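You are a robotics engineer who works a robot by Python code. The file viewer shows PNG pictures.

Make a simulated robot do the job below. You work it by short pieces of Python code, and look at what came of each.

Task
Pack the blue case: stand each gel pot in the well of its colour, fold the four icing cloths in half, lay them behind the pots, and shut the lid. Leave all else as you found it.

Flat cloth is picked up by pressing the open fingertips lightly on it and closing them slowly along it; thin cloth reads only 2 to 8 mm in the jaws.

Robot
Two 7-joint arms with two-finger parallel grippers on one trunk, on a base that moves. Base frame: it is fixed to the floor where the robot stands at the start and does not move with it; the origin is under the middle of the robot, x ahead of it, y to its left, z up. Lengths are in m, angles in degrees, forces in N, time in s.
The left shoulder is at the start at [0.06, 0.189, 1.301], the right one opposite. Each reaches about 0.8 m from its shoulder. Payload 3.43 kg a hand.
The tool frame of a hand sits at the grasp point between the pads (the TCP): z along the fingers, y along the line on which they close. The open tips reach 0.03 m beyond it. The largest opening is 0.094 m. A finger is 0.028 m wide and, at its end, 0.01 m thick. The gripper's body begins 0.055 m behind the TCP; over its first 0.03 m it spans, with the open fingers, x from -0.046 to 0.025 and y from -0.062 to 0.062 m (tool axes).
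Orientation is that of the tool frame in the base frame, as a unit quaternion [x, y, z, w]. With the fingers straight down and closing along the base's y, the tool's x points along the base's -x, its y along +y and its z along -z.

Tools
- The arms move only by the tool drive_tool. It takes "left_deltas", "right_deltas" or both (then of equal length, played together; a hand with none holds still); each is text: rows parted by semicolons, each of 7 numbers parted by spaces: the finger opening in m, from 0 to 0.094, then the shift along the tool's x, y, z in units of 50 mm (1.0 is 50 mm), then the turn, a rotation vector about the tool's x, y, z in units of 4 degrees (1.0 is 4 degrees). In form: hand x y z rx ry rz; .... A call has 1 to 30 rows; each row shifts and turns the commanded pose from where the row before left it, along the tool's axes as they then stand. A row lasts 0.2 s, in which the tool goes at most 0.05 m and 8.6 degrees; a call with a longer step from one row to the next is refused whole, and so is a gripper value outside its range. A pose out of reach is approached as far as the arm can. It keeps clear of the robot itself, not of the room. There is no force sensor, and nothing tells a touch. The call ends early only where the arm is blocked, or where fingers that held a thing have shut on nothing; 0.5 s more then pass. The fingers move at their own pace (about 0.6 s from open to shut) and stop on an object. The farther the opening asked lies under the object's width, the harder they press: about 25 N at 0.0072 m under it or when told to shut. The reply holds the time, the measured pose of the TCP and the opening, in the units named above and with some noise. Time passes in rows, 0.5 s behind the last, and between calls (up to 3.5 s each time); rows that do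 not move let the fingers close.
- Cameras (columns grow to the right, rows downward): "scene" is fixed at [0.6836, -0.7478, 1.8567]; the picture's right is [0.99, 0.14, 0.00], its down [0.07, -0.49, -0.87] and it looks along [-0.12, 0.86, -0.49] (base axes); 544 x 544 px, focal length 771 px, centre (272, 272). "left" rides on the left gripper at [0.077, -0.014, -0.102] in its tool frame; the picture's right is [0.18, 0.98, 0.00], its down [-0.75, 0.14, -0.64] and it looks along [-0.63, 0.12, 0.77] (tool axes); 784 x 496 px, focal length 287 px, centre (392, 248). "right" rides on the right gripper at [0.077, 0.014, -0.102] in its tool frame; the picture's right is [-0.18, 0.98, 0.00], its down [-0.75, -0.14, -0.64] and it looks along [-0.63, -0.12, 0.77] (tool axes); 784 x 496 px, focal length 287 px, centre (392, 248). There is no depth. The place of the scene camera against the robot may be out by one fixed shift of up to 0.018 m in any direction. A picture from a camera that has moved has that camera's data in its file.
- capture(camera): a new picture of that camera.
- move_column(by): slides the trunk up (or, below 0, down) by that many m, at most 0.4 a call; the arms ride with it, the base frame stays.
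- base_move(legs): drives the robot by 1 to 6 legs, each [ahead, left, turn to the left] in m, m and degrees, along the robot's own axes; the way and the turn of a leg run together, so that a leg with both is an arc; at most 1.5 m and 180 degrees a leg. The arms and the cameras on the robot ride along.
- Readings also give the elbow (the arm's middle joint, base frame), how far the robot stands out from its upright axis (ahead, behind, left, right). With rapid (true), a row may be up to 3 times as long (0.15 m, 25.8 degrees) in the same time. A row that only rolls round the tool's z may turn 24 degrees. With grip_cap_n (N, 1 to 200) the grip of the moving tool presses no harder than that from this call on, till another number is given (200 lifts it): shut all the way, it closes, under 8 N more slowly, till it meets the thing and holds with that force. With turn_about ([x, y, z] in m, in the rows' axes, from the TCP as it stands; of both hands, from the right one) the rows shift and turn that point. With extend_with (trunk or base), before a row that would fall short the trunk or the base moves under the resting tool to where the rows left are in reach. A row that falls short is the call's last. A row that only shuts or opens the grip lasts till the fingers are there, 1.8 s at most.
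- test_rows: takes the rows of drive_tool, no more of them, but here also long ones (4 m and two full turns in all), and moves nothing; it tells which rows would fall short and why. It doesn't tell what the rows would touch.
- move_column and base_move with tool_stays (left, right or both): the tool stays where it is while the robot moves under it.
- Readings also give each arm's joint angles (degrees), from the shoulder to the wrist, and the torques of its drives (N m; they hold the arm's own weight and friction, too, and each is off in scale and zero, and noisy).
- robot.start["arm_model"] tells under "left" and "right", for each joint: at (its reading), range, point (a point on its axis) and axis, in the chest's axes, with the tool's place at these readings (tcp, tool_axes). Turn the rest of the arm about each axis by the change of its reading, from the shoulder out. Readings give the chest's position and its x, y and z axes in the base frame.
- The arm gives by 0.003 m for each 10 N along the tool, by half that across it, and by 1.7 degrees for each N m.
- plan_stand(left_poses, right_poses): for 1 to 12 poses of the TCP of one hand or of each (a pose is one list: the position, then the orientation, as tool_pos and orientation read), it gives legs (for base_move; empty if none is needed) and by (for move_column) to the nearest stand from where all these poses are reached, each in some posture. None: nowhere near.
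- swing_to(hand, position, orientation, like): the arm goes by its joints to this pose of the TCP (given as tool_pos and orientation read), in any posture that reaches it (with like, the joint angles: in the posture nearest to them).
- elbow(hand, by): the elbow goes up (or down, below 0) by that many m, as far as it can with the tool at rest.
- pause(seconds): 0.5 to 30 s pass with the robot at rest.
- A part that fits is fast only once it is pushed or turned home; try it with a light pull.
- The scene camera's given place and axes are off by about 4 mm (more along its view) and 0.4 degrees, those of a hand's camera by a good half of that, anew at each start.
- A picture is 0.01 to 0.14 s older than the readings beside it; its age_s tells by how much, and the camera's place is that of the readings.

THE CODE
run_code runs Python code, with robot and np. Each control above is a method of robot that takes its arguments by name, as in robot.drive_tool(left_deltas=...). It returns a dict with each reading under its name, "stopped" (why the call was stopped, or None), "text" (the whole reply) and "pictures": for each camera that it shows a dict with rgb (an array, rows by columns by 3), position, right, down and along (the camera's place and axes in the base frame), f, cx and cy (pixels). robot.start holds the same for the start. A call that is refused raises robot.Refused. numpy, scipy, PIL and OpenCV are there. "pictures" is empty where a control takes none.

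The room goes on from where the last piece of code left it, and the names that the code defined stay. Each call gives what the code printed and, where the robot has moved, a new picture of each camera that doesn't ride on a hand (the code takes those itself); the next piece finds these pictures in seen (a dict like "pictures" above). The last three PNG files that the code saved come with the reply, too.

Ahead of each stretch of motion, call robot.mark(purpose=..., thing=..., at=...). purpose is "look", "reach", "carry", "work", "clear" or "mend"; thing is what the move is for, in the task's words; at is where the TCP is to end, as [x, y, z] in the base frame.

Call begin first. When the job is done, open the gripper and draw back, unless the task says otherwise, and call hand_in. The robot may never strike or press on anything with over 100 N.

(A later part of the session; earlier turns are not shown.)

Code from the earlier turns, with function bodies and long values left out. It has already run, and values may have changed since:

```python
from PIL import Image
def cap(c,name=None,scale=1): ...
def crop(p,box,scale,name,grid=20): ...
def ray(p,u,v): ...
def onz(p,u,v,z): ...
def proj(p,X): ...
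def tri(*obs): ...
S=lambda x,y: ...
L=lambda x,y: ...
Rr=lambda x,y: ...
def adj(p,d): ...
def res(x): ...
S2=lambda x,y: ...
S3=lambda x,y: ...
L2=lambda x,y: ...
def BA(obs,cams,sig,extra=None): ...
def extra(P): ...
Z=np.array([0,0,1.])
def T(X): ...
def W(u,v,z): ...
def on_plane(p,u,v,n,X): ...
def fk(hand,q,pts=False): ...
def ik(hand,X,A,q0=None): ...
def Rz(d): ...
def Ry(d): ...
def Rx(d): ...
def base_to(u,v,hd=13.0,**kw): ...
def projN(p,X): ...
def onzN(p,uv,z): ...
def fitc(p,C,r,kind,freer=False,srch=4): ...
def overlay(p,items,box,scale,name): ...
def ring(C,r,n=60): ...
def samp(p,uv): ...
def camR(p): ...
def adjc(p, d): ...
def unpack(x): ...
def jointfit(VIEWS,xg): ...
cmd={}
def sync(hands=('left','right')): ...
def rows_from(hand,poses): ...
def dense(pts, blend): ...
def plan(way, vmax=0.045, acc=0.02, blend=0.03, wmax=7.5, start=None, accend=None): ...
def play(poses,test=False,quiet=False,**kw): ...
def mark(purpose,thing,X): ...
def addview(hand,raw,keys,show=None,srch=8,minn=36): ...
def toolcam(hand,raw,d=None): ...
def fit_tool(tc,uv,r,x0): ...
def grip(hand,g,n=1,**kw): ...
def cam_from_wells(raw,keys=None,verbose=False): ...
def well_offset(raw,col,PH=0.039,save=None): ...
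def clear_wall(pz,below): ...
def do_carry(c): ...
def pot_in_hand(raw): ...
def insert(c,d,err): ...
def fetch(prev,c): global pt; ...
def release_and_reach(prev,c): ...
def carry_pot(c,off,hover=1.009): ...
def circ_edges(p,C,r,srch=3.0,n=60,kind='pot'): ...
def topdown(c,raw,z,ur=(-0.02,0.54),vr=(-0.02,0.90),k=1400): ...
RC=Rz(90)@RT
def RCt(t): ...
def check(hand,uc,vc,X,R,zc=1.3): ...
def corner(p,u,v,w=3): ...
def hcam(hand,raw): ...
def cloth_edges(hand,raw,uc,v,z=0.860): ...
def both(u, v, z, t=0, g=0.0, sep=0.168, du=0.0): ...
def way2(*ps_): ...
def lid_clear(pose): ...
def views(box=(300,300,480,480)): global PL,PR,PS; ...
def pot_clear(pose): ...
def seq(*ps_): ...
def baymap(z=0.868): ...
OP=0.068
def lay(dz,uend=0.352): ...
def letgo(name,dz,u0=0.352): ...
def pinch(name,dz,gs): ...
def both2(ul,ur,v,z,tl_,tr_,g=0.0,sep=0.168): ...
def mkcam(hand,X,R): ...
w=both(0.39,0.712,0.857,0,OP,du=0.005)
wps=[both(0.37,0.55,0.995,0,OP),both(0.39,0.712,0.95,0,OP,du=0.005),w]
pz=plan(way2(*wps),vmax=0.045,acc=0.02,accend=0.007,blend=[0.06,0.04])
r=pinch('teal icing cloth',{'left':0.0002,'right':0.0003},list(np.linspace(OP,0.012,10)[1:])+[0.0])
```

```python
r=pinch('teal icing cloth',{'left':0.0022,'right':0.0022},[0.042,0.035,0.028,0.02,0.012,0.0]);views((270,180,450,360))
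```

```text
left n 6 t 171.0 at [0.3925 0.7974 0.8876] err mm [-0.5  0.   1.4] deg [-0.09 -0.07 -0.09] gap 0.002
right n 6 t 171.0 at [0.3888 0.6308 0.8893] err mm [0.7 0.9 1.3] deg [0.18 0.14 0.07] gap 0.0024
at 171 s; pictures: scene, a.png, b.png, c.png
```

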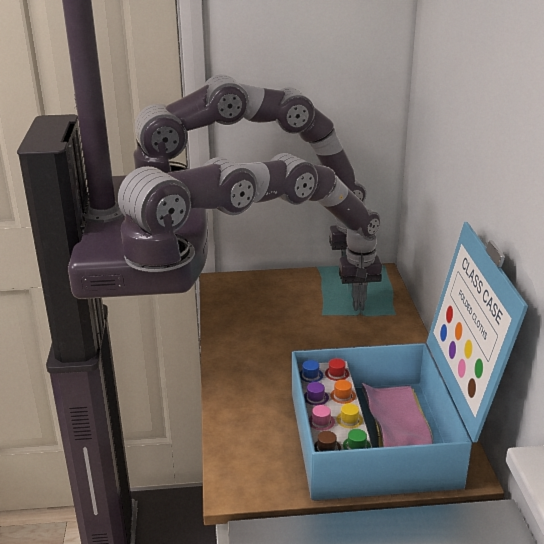

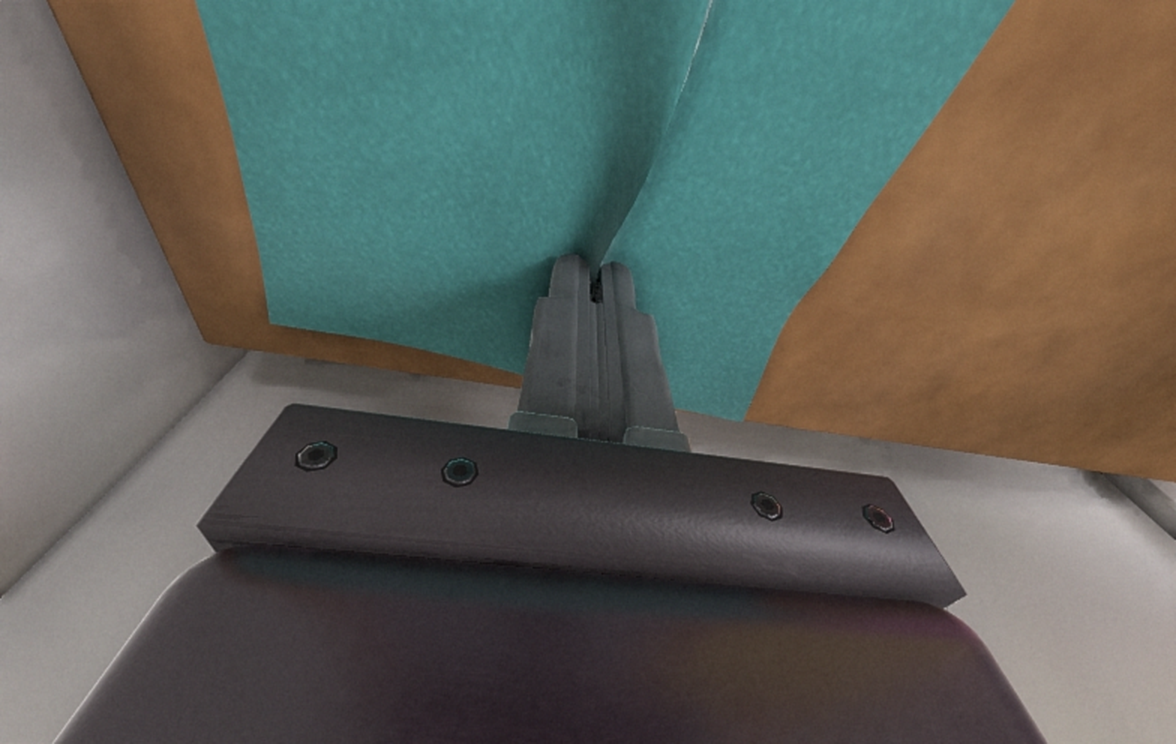

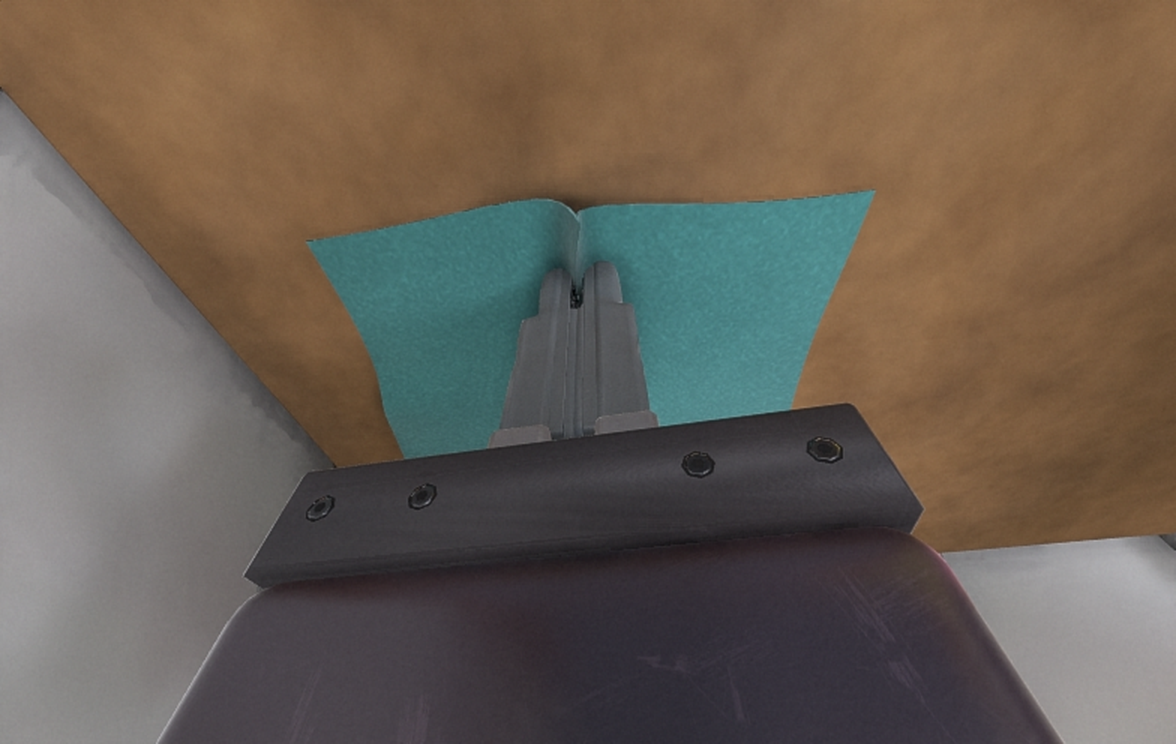

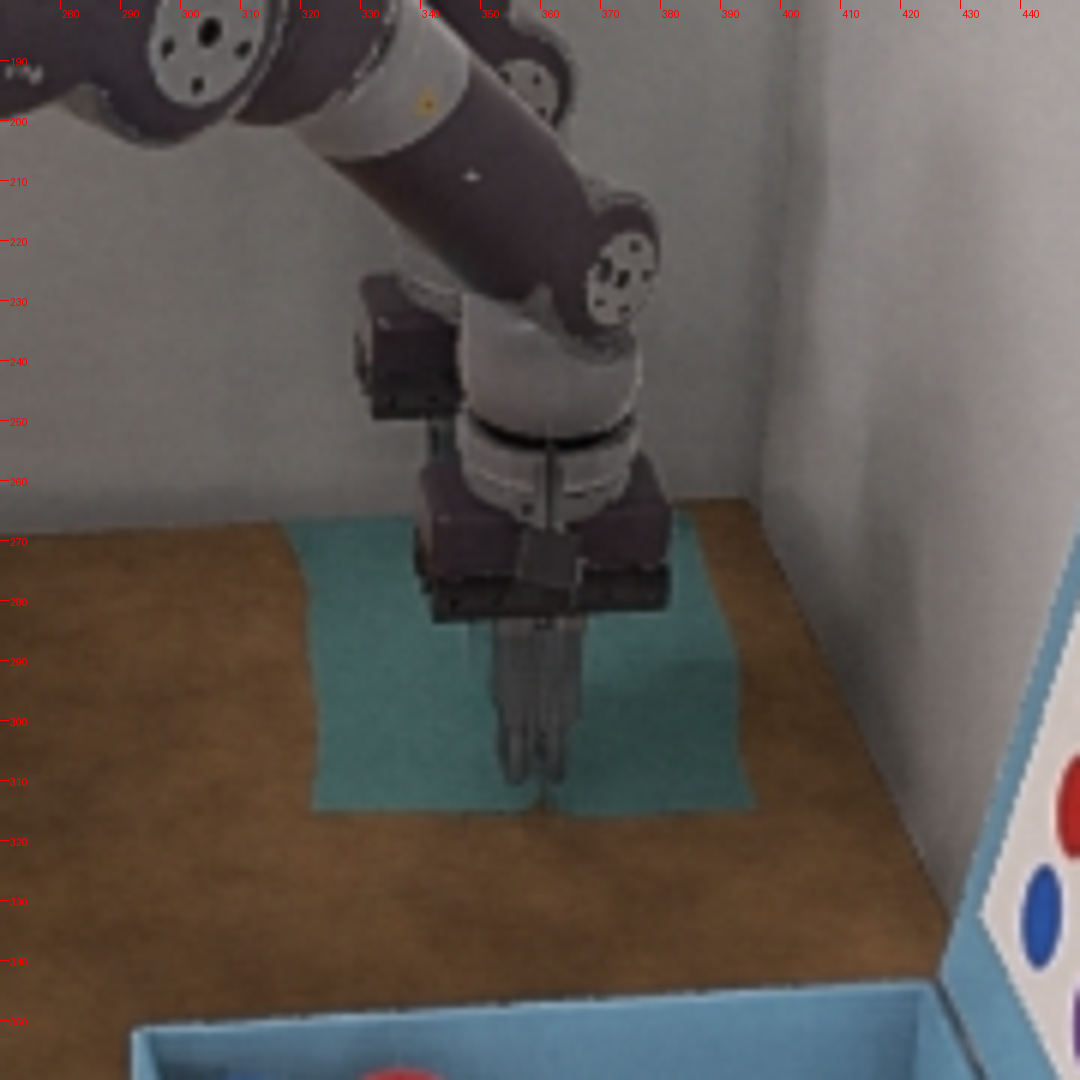

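```python
a=topdown(hcam('left',PL),PL,0.858,ur=(0.27,0.52),vr=(0.69,0.87),k=3300);b=topdown(hcam('right',PR),PR,0.86,ur=(0.27,0.52),vr=(0.56,0.74),k=3300)
im=Image.new('RGB',(a.width+b.width,a.height));im.paste(a,(0,0));im.paste(b,(a.width,0));im.save('d.png')
```

```text
at 171 s; pictures: d.png
```

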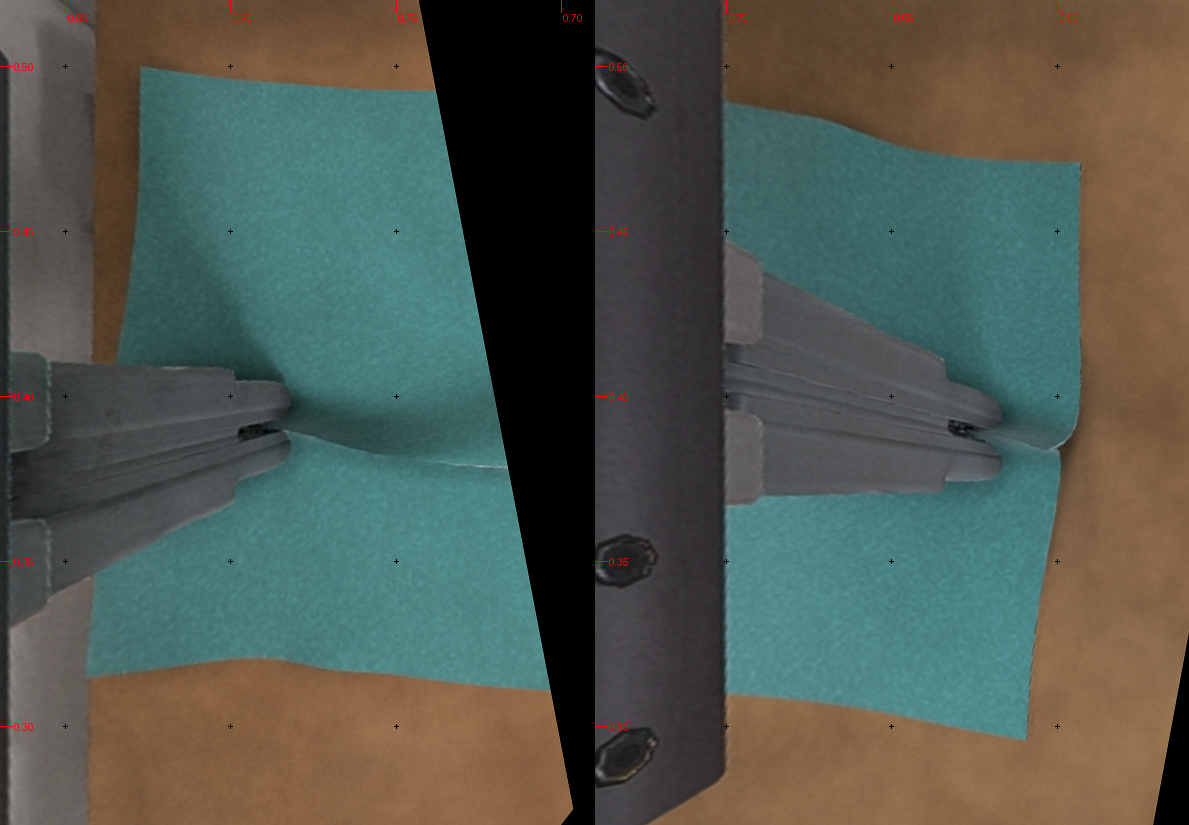

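```python
def tipL(u,z,t,g,v=0.7974):
    R=RCt(t);return (W(u,v,z)-R[:,2]*0.03,R,g)
mark('mend','teal icing cloth',tipL(0.393,0.857,0,0)[0])
r=play({'left':[tipL(0.396,0.861,0,0.012),tipL(0.403,0.864,-0.4,0.026),tipL(0.408,0.863,-0.8,0.036),tipL(0.408,0.859,-1,0.036),tipL(0.408,0.8548,-1,0.036)]})
PL=cap('left','a.png',scale=1.5)
topdown(hcam('left',PL),PL,0.858,ur=(0.27,0.52),vr=(0.69,0.87),k=3300).save('d.png');print(r['right_finger_gap'])
```

```text
left n 5 t 172.3 at [0.4084 0.7975 0.8875] err mm [-0.2  0.1  2.7] deg [ 0.23 -0.37 -0.09] gap 0.036
0.0024
at 173 s; pictures: scene, a.png, d.png
```

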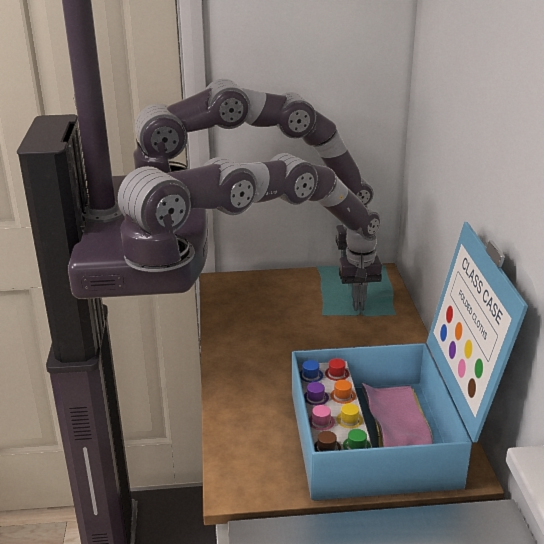

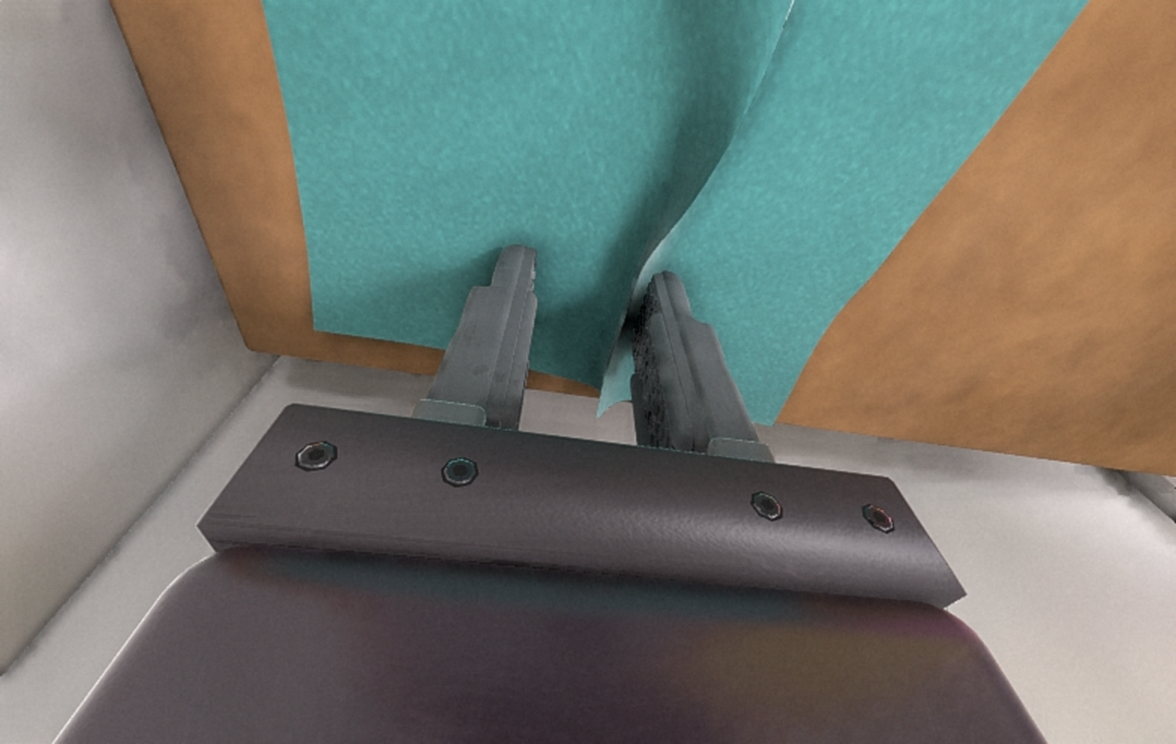

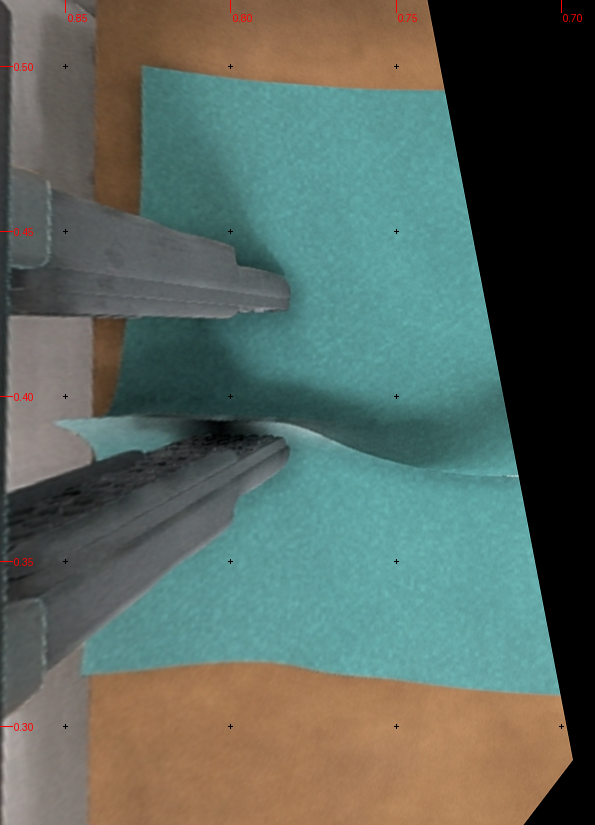

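```python
gs=[0.03,0.024,0.018,0.012,0.0]
r=play({'left':[tipL(0.408-(0.036-max(g,0.003))/2,0.8548,-1,g) for g in gs]})
PL=cap('left','a.png',scale=1.5);PR=cap('right','b.png',scale=1.5)
a=topdown(hcam('left',PL),PL,0.858,ur=(0.27,0.52),vr=(0.69,0.87),k=3300);b=topdown(hcam('right',PR),PR,0.86,ur=(0.27,0.52),vr=(0.56,0.74),k=3300)
im=Image.new('RGB',(a.width+b.width,a.height));im.paste(a,(0,0));im.paste(b,(a.width,0));im.save('d.png');print(r['right_finger_gap'])
```

```text
left n 5 t 174.0 at [0.3958 0.7975 0.8876] err mm [3.8 0.1 2.8] deg [ 0.27 -0.79  0.07] gap 0.0024
0.0024
at 174 s; pictures: scene, a.png, b.png, d.png
```

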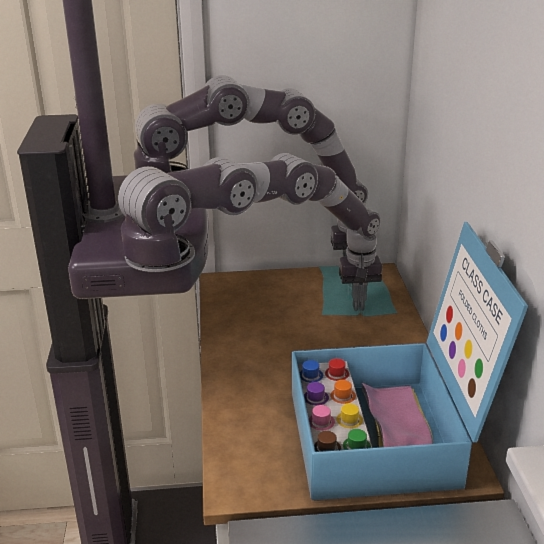

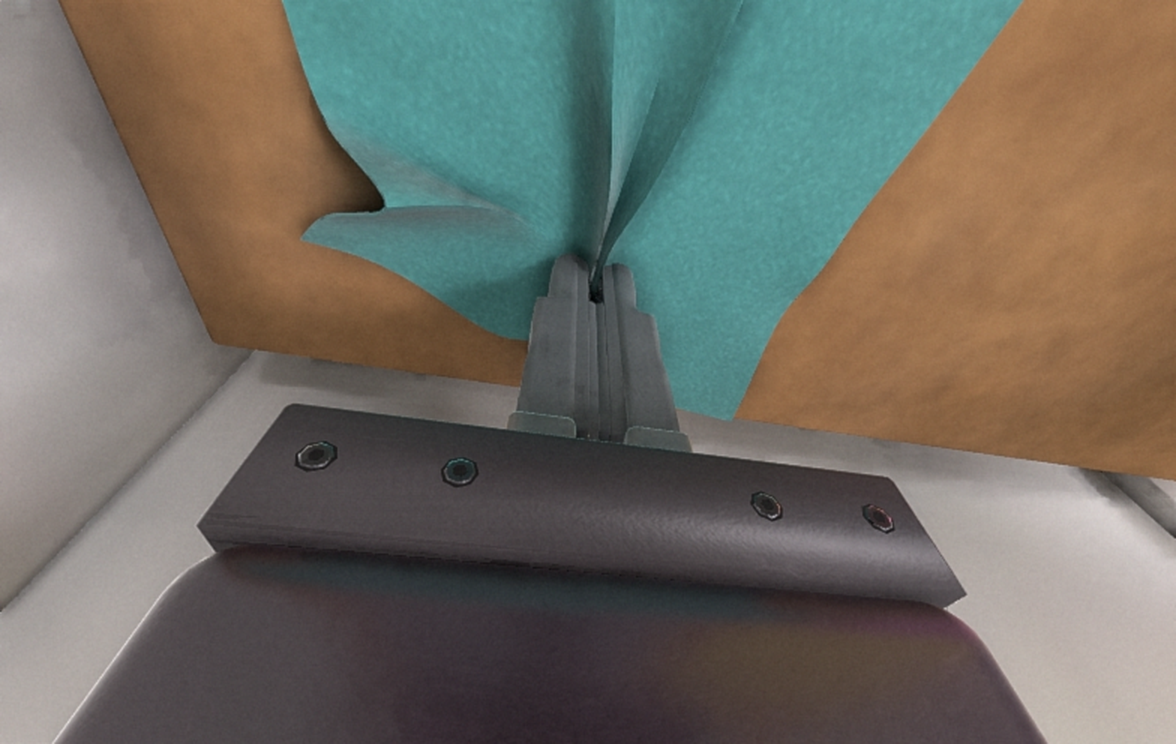

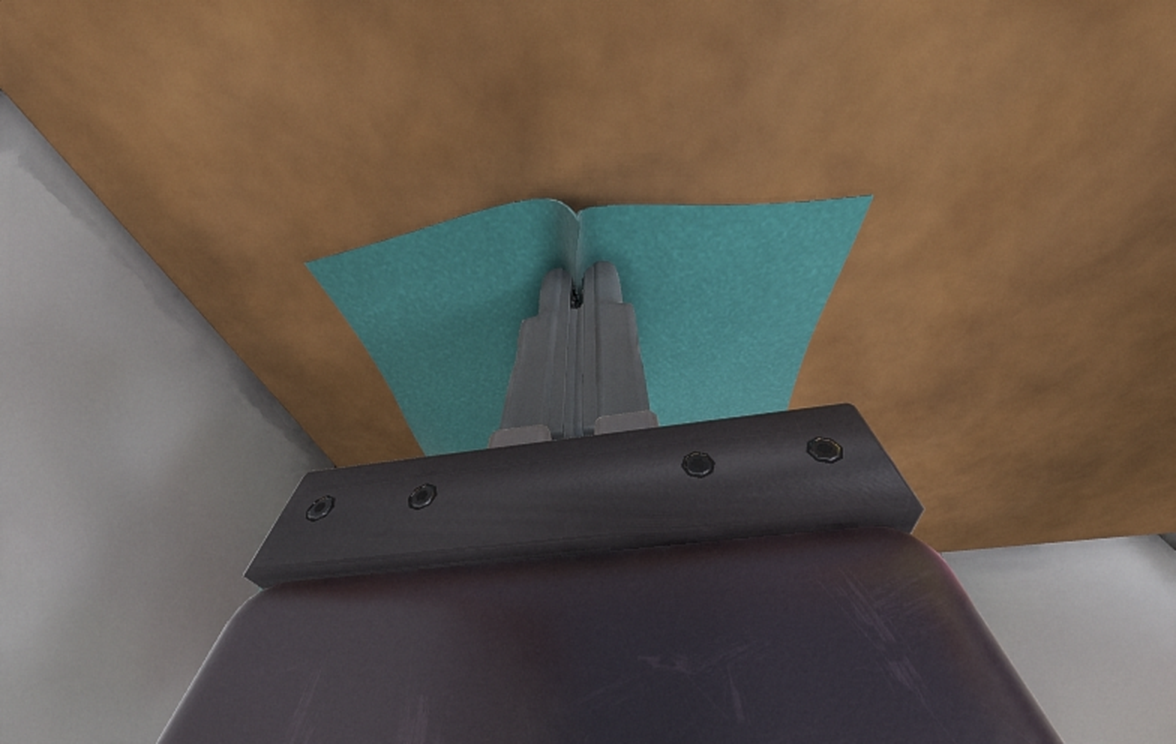

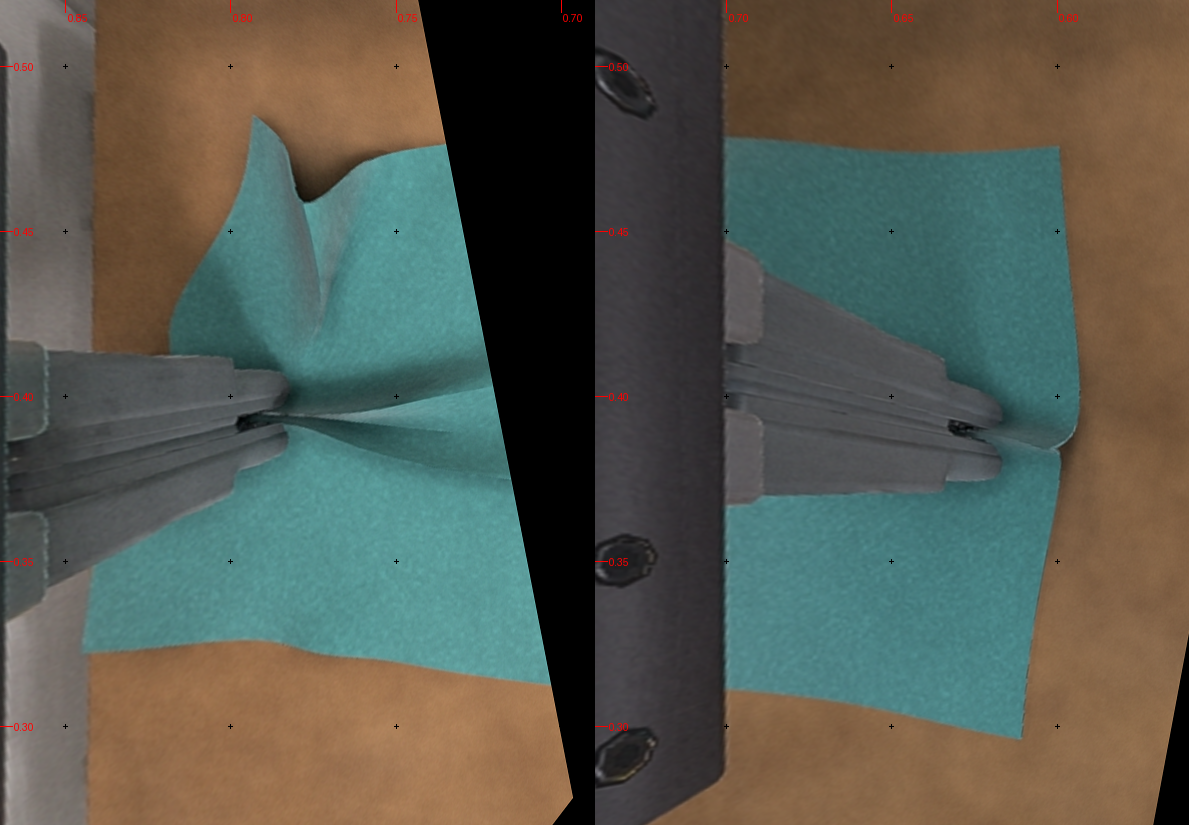

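```python
SEP=0.167
wps=[both(0.388,0.7137,0.97,1,sep=SEP,du=0.002),both(0.375,0.68,1.09,6,sep=SEP),both(0.36,0.53,1.10,10,sep=SEP,du=-0.002)]
pz=plan(way2(*wps),vmax=0.036,acc=0.008,accend=0.012,blend=[0.04,0.05]);play(pz,test=True)
mark('work','teal icing cloth',pz['right'][-1][0])
r=play(pz)
views((270,150,450,330))
```

```text
14 every row is in reach
left n 14 t 177.9 at [0.3531 0.6114 1.1288] err mm [-0.7 -2.1 -0.7] deg [0.18 0.18 0.06] gap 0.0024
right n 14 t 177.9 at [0.3565 0.4439 1.1283] err mm [ 0.7 -2.6 -1.2] deg [0.33 0.33 0.39] gap 0.0024
at 178 s; pictures: scene, a.png, b.png, c.png
```

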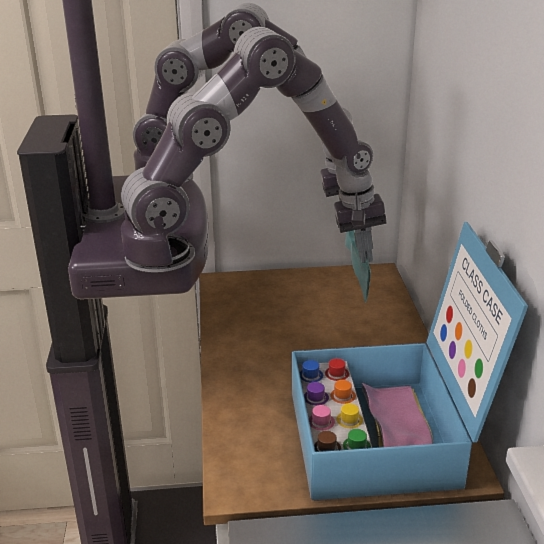

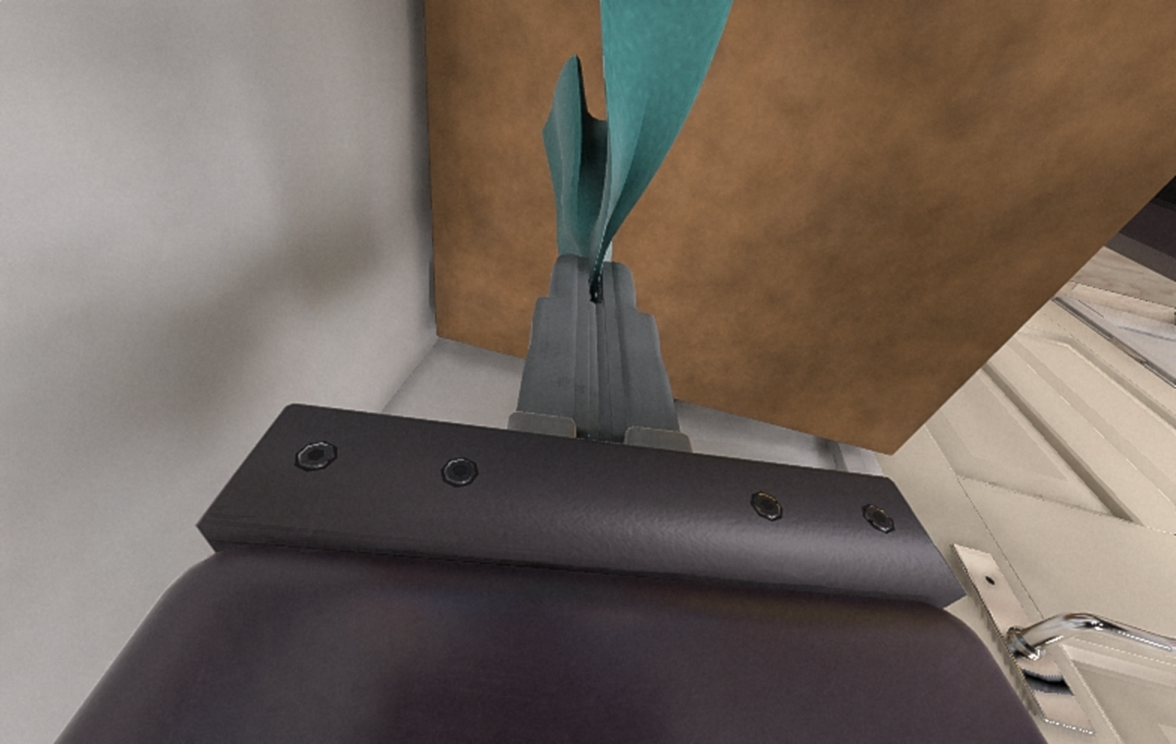

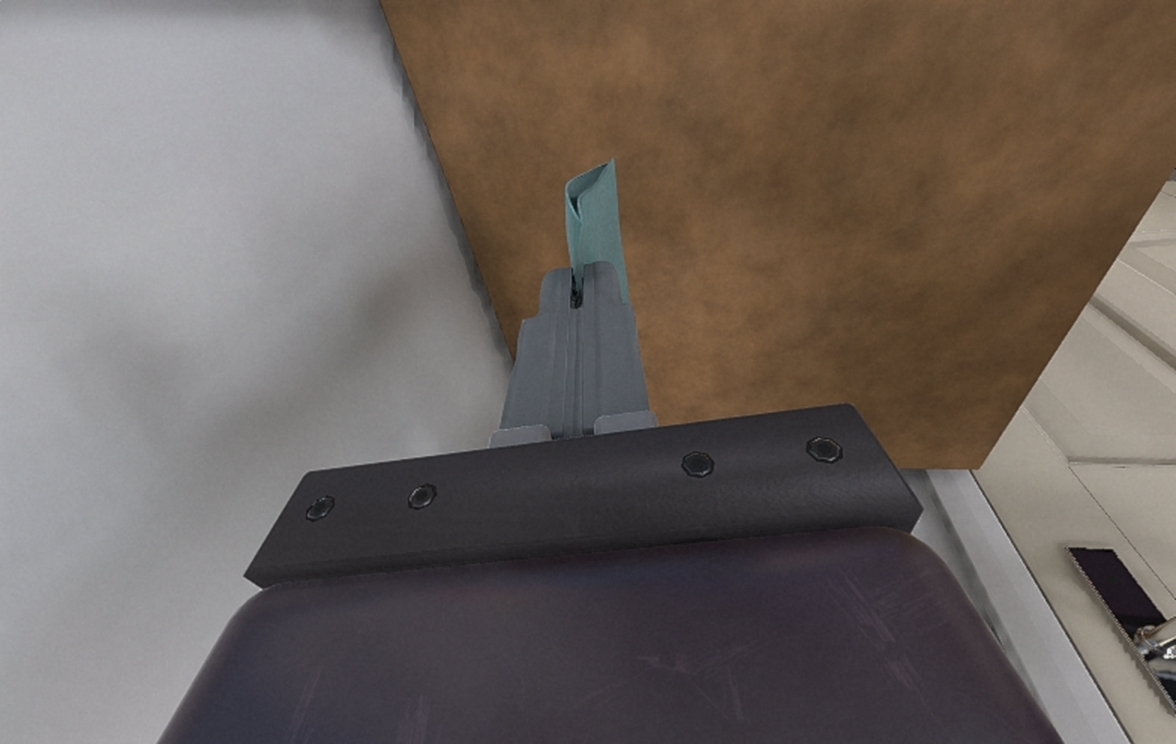

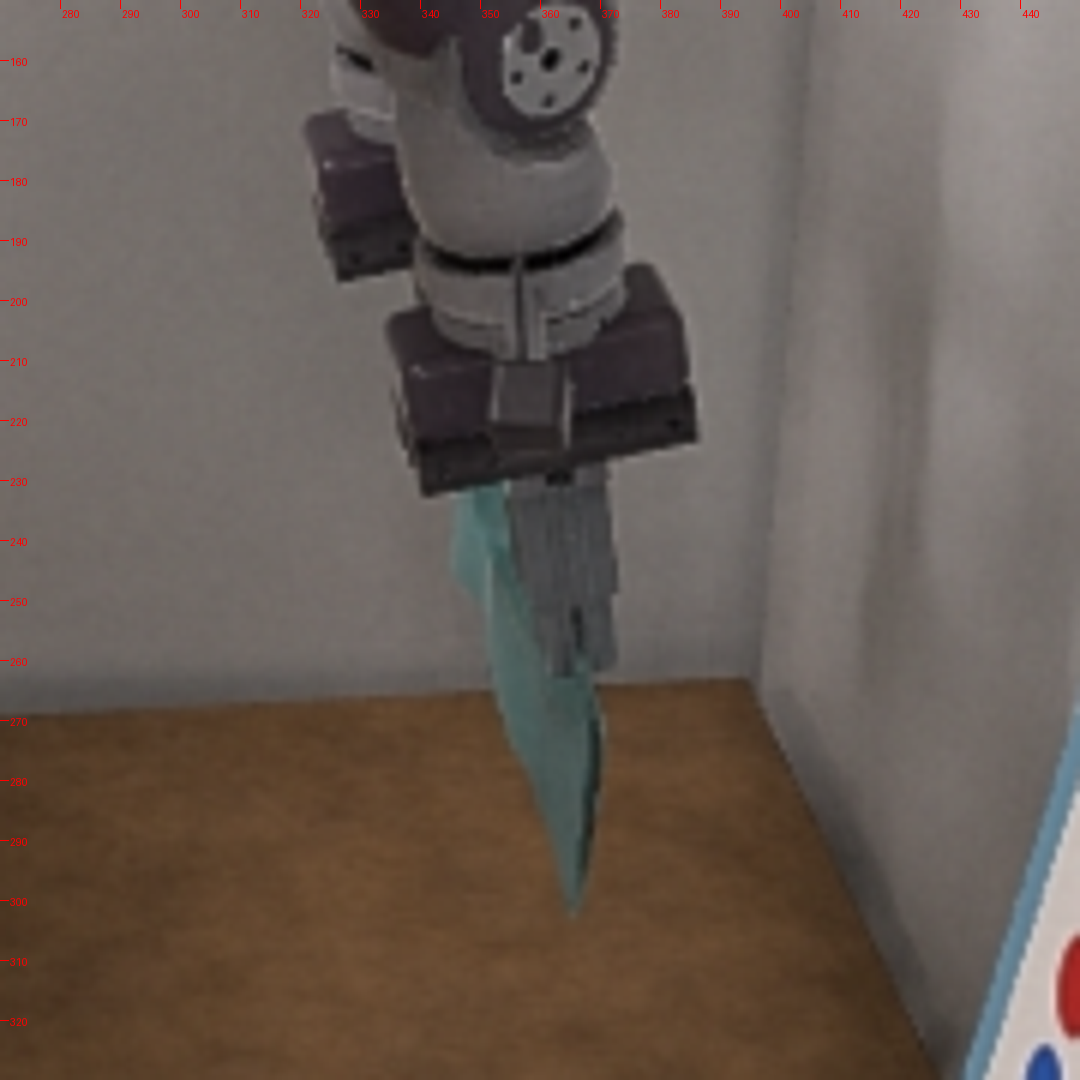

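```python
mark('carry','teal icing cloth',both(0.352,0.163,0.902)['right'][0])
r=base_to(-0.125,0.32);sync()
print({h:T(cmd[h][0]) for h in cmd},r['left_finger_gap'],r['right_finger_gap'])
VC=0.163
wps=[both(0.40,VC,1.095,18,du=-0.003,sep=SEP),both(0.431,VC,0.974,25,du=-0.003,sep=SEP)]
pz=plan(way2(*wps),vmax=0.036,acc=0.010,accend=0.008,blend=[0.025]);t_=play(pz,test=True)
lc=[round(lid_clear({h:pz[h][i] for h in pz}),3) for i in range(len(pz['left']))];print(min(lc))
assert min(lc)>0.018 and 'every row' in t_['text']
r=play(pz);views()
```

```text
base [-0.1211  0.3235] 12.9 None
{'left': array([0.3488, 0.41  , 1.1292]), 'right': array([0.3514, 0.243 , 1.1282])} 0.0024 0.0024
12 every row is in reach
0.026
left n 12 t 184.4 at [0.4167 0.248  1.0015] err mm [-0.1  1.5  0.3] deg [-0.11  0.11 -0.05] gap 0.0024
right n 12 t 184.4 at [0.4202 0.081  1.001 ] err mm [ 0.4  1.5 -0.2] deg [-0.18  0.19 -0.07] gap 0.0024
at 185 s; pictures: scene, a.png, b.png, c.png
```

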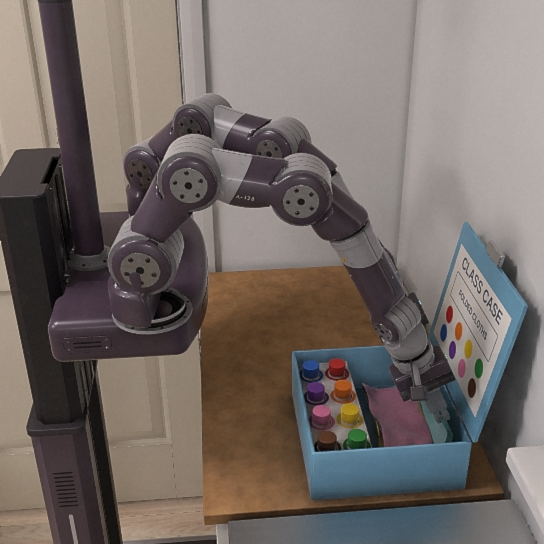

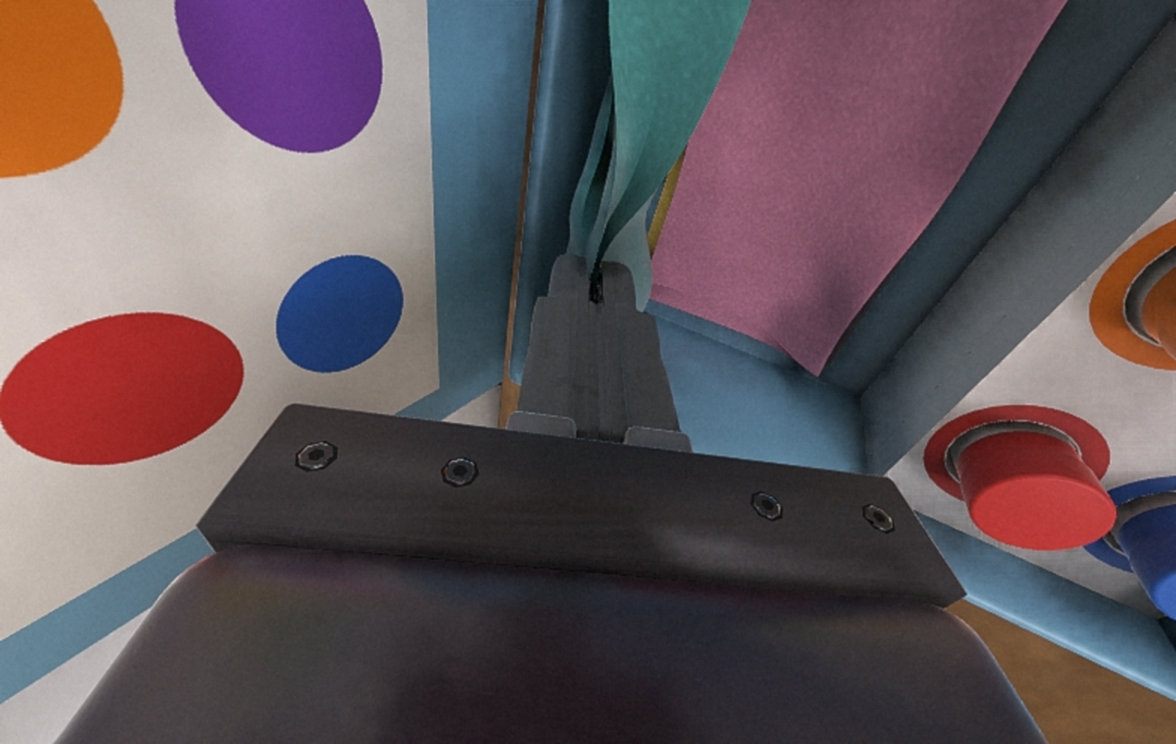

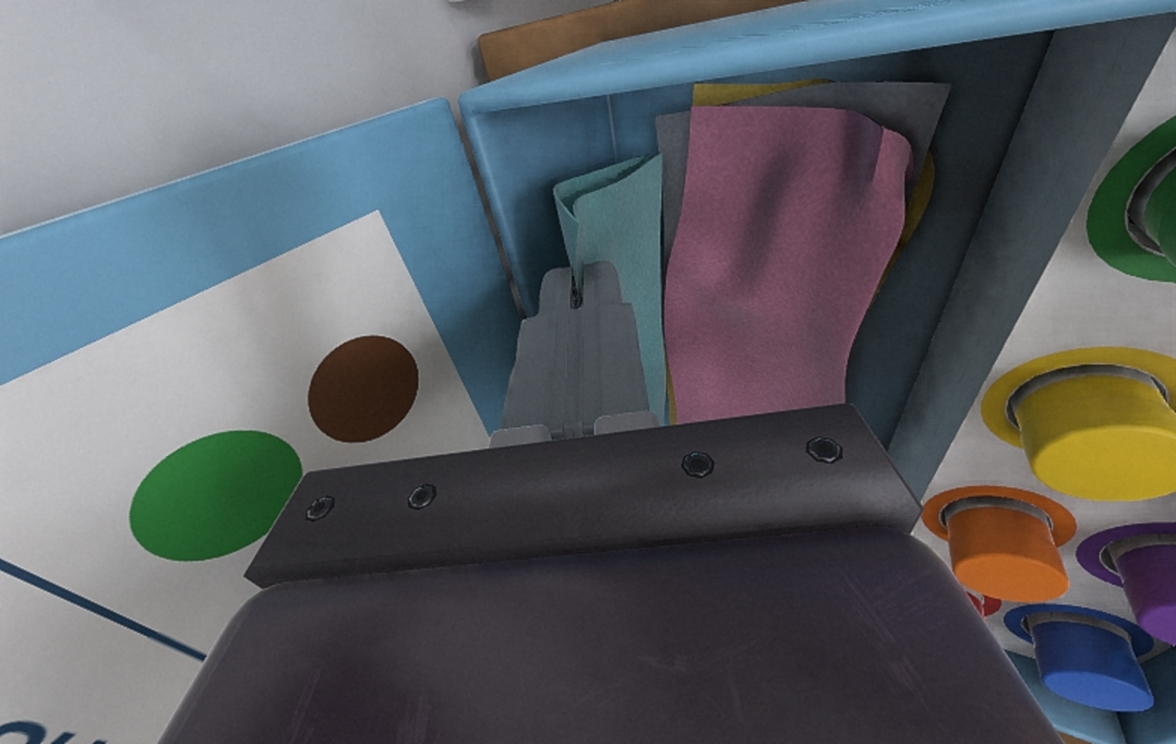

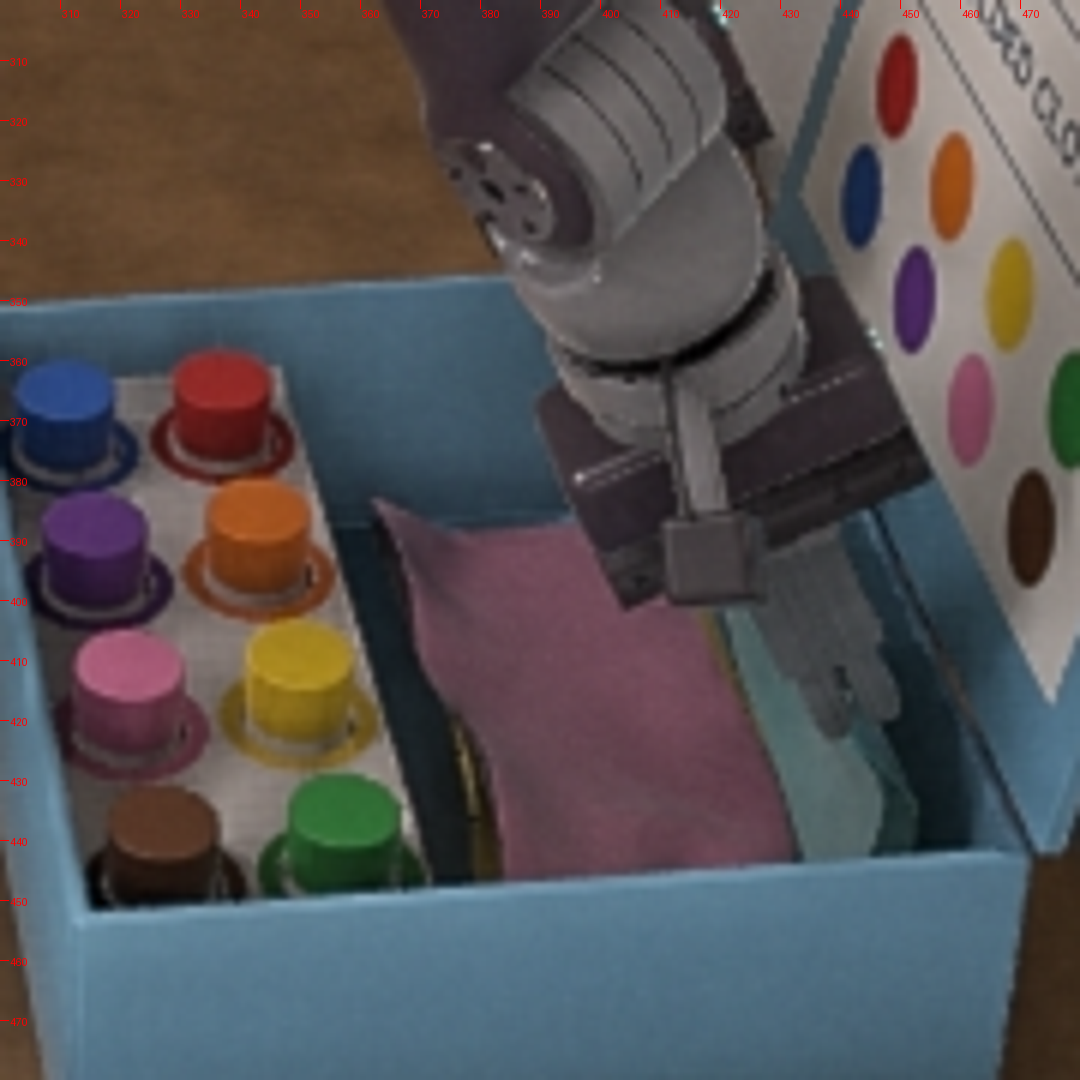

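```python
def both3(l,r_,g=0.0,sep=0.168):
    return {'left':both(l[0],VC,l[1],l[2],g,sep)['left'],'right':both(r_[0],VC,r_[1],r_[2],g,sep)['right']}
wps=[both3((0.429,0.947,22),(0.429,0.955,22),sep=SEP),both3((0.40,0.927,14),(0.399,0.935,14),sep=SEP),both3((0.359,0.902,0),(0.354,0.903,0),sep=SEP)]
pz=plan(way2(*wps),vmax=0.014,acc=0.007,accend=0.007,blend=0.01,wmax=4);t_=play(pz,test=True)
print(min(lid_clear({h:pz[h][i] for h in pz}) for i in range(len(pz['left']))))
r=play(pz);views();baymap(0.88);PL_=cap('left','c.png',scale=1.5)
```

```text
10 every row is in reach
0.020785661576118386
left n 10 t 186.9 at [0.3589 0.248  0.932 ] err mm [-0.1  1.5  0. ] deg [-0.09 -0.07 -0.25] gap 0.0024
right n 10 t 186.9 at [0.3543 0.0807 0.933 ] err mm [0.3 1.2 0. ] deg [-0.14  0.18 -0.02] gap 0.0024
at 187 s; pictures: scene, b.png, d.png, c.png
```

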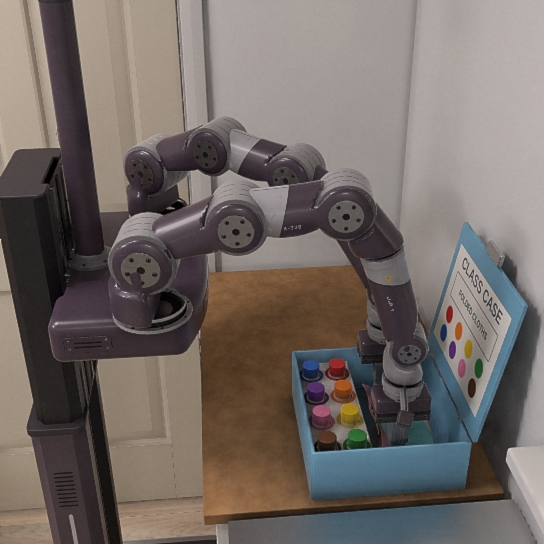

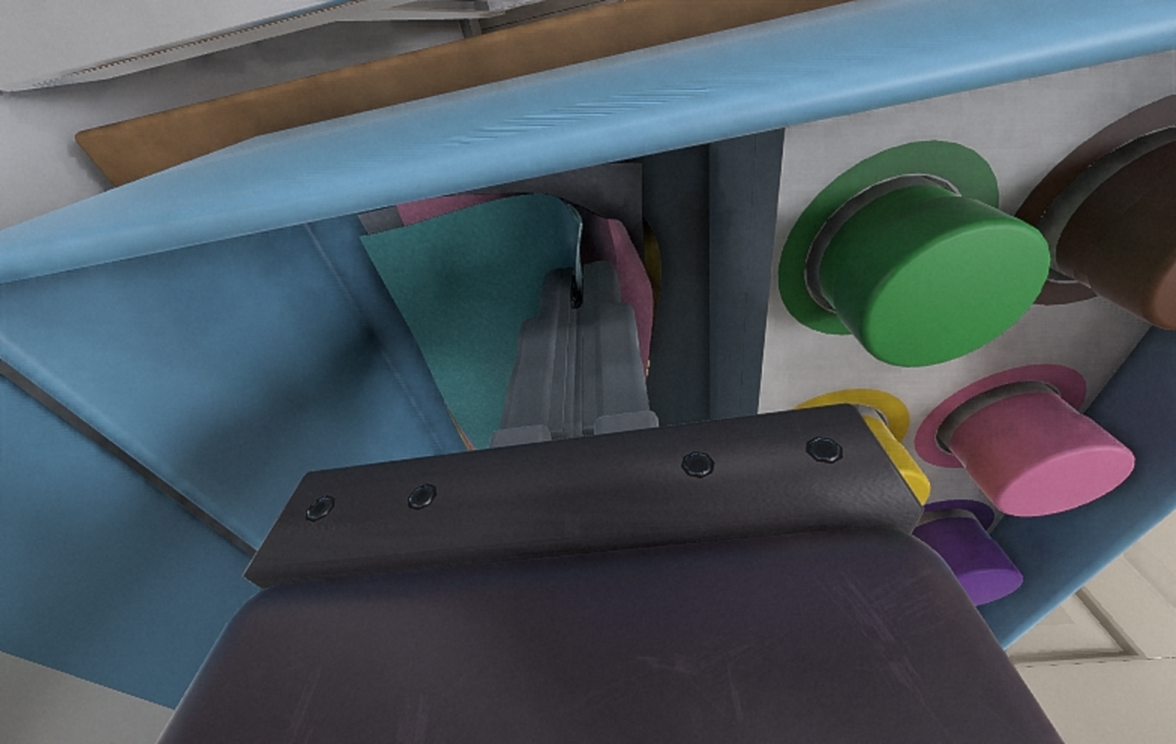

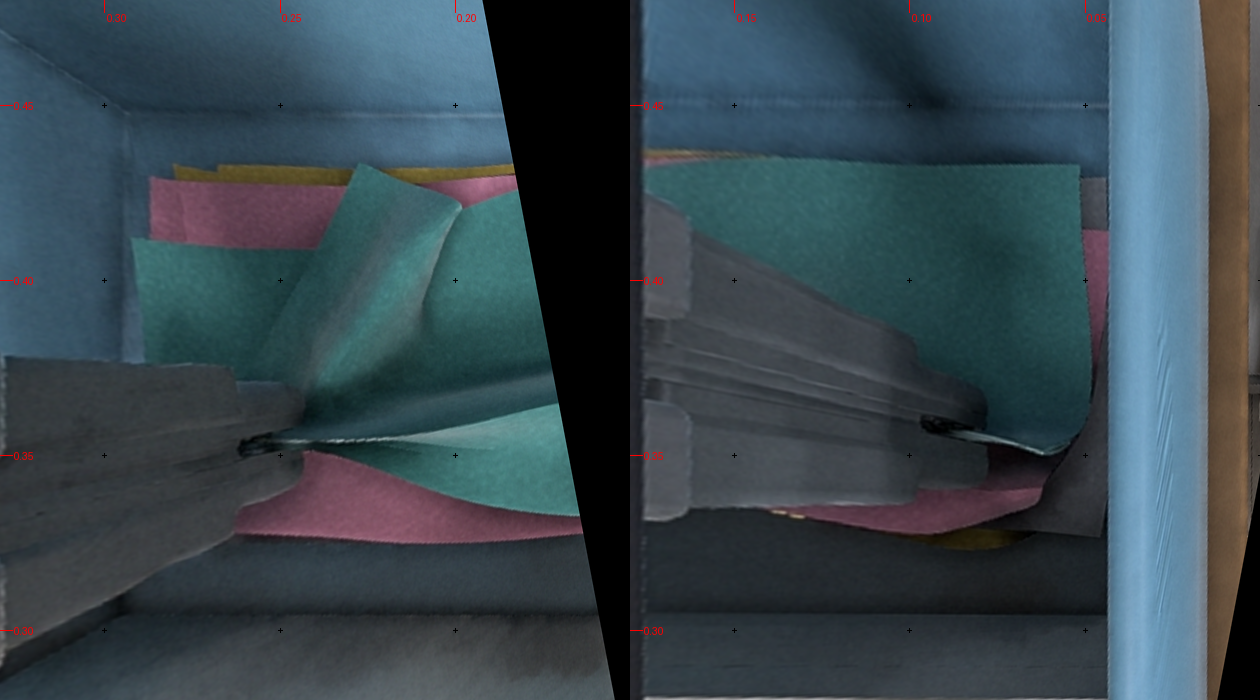

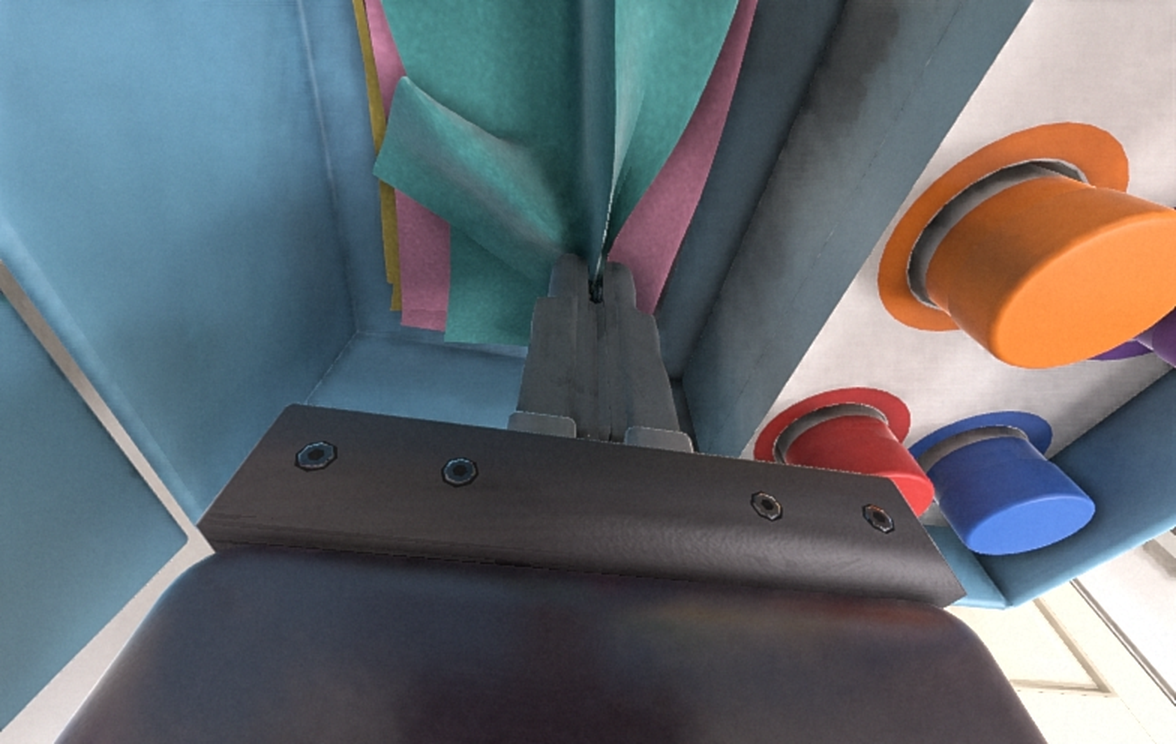

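```python
mark('clear','teal icing cloth',both(0.342,VC,0.96)['right'][0])
dz=0.014
B=lambda ul,ur,z,g:both3((ul,z,0),(ur,z,0),g,sep=SEP)
pz=seq(B(0.354,0.350,0.889+dz,0.014),B(0.346,0.345,0.890+dz,0.022),B(0.340,0.342,0.895+dz,0.022),B(0.338,0.341,0.908+dz,0.022),B(0.339,0.341,0.93+dz,0.022),B(0.345,0.345,0.962,0.03))
r=play(pz);views();baymap(0.882);crop(PL,(230,0,480,260),4.5,'c.png',10)
```

```text
left n 6 t 188.6 at [0.3449 0.2484 0.9919] err mm [-0.1  1.9 -0.1] deg [-0.18 -0.14 -0.25] gap 0.0296
right n 6 t 188.6 at [0.3455 0.0801 0.9923] err mm [0.5 0.6 0.3] deg [-0.07  0.09 -0.02] gap 0.0304
at 189 s; pictures: scene, b.png, d.png, c.png
```

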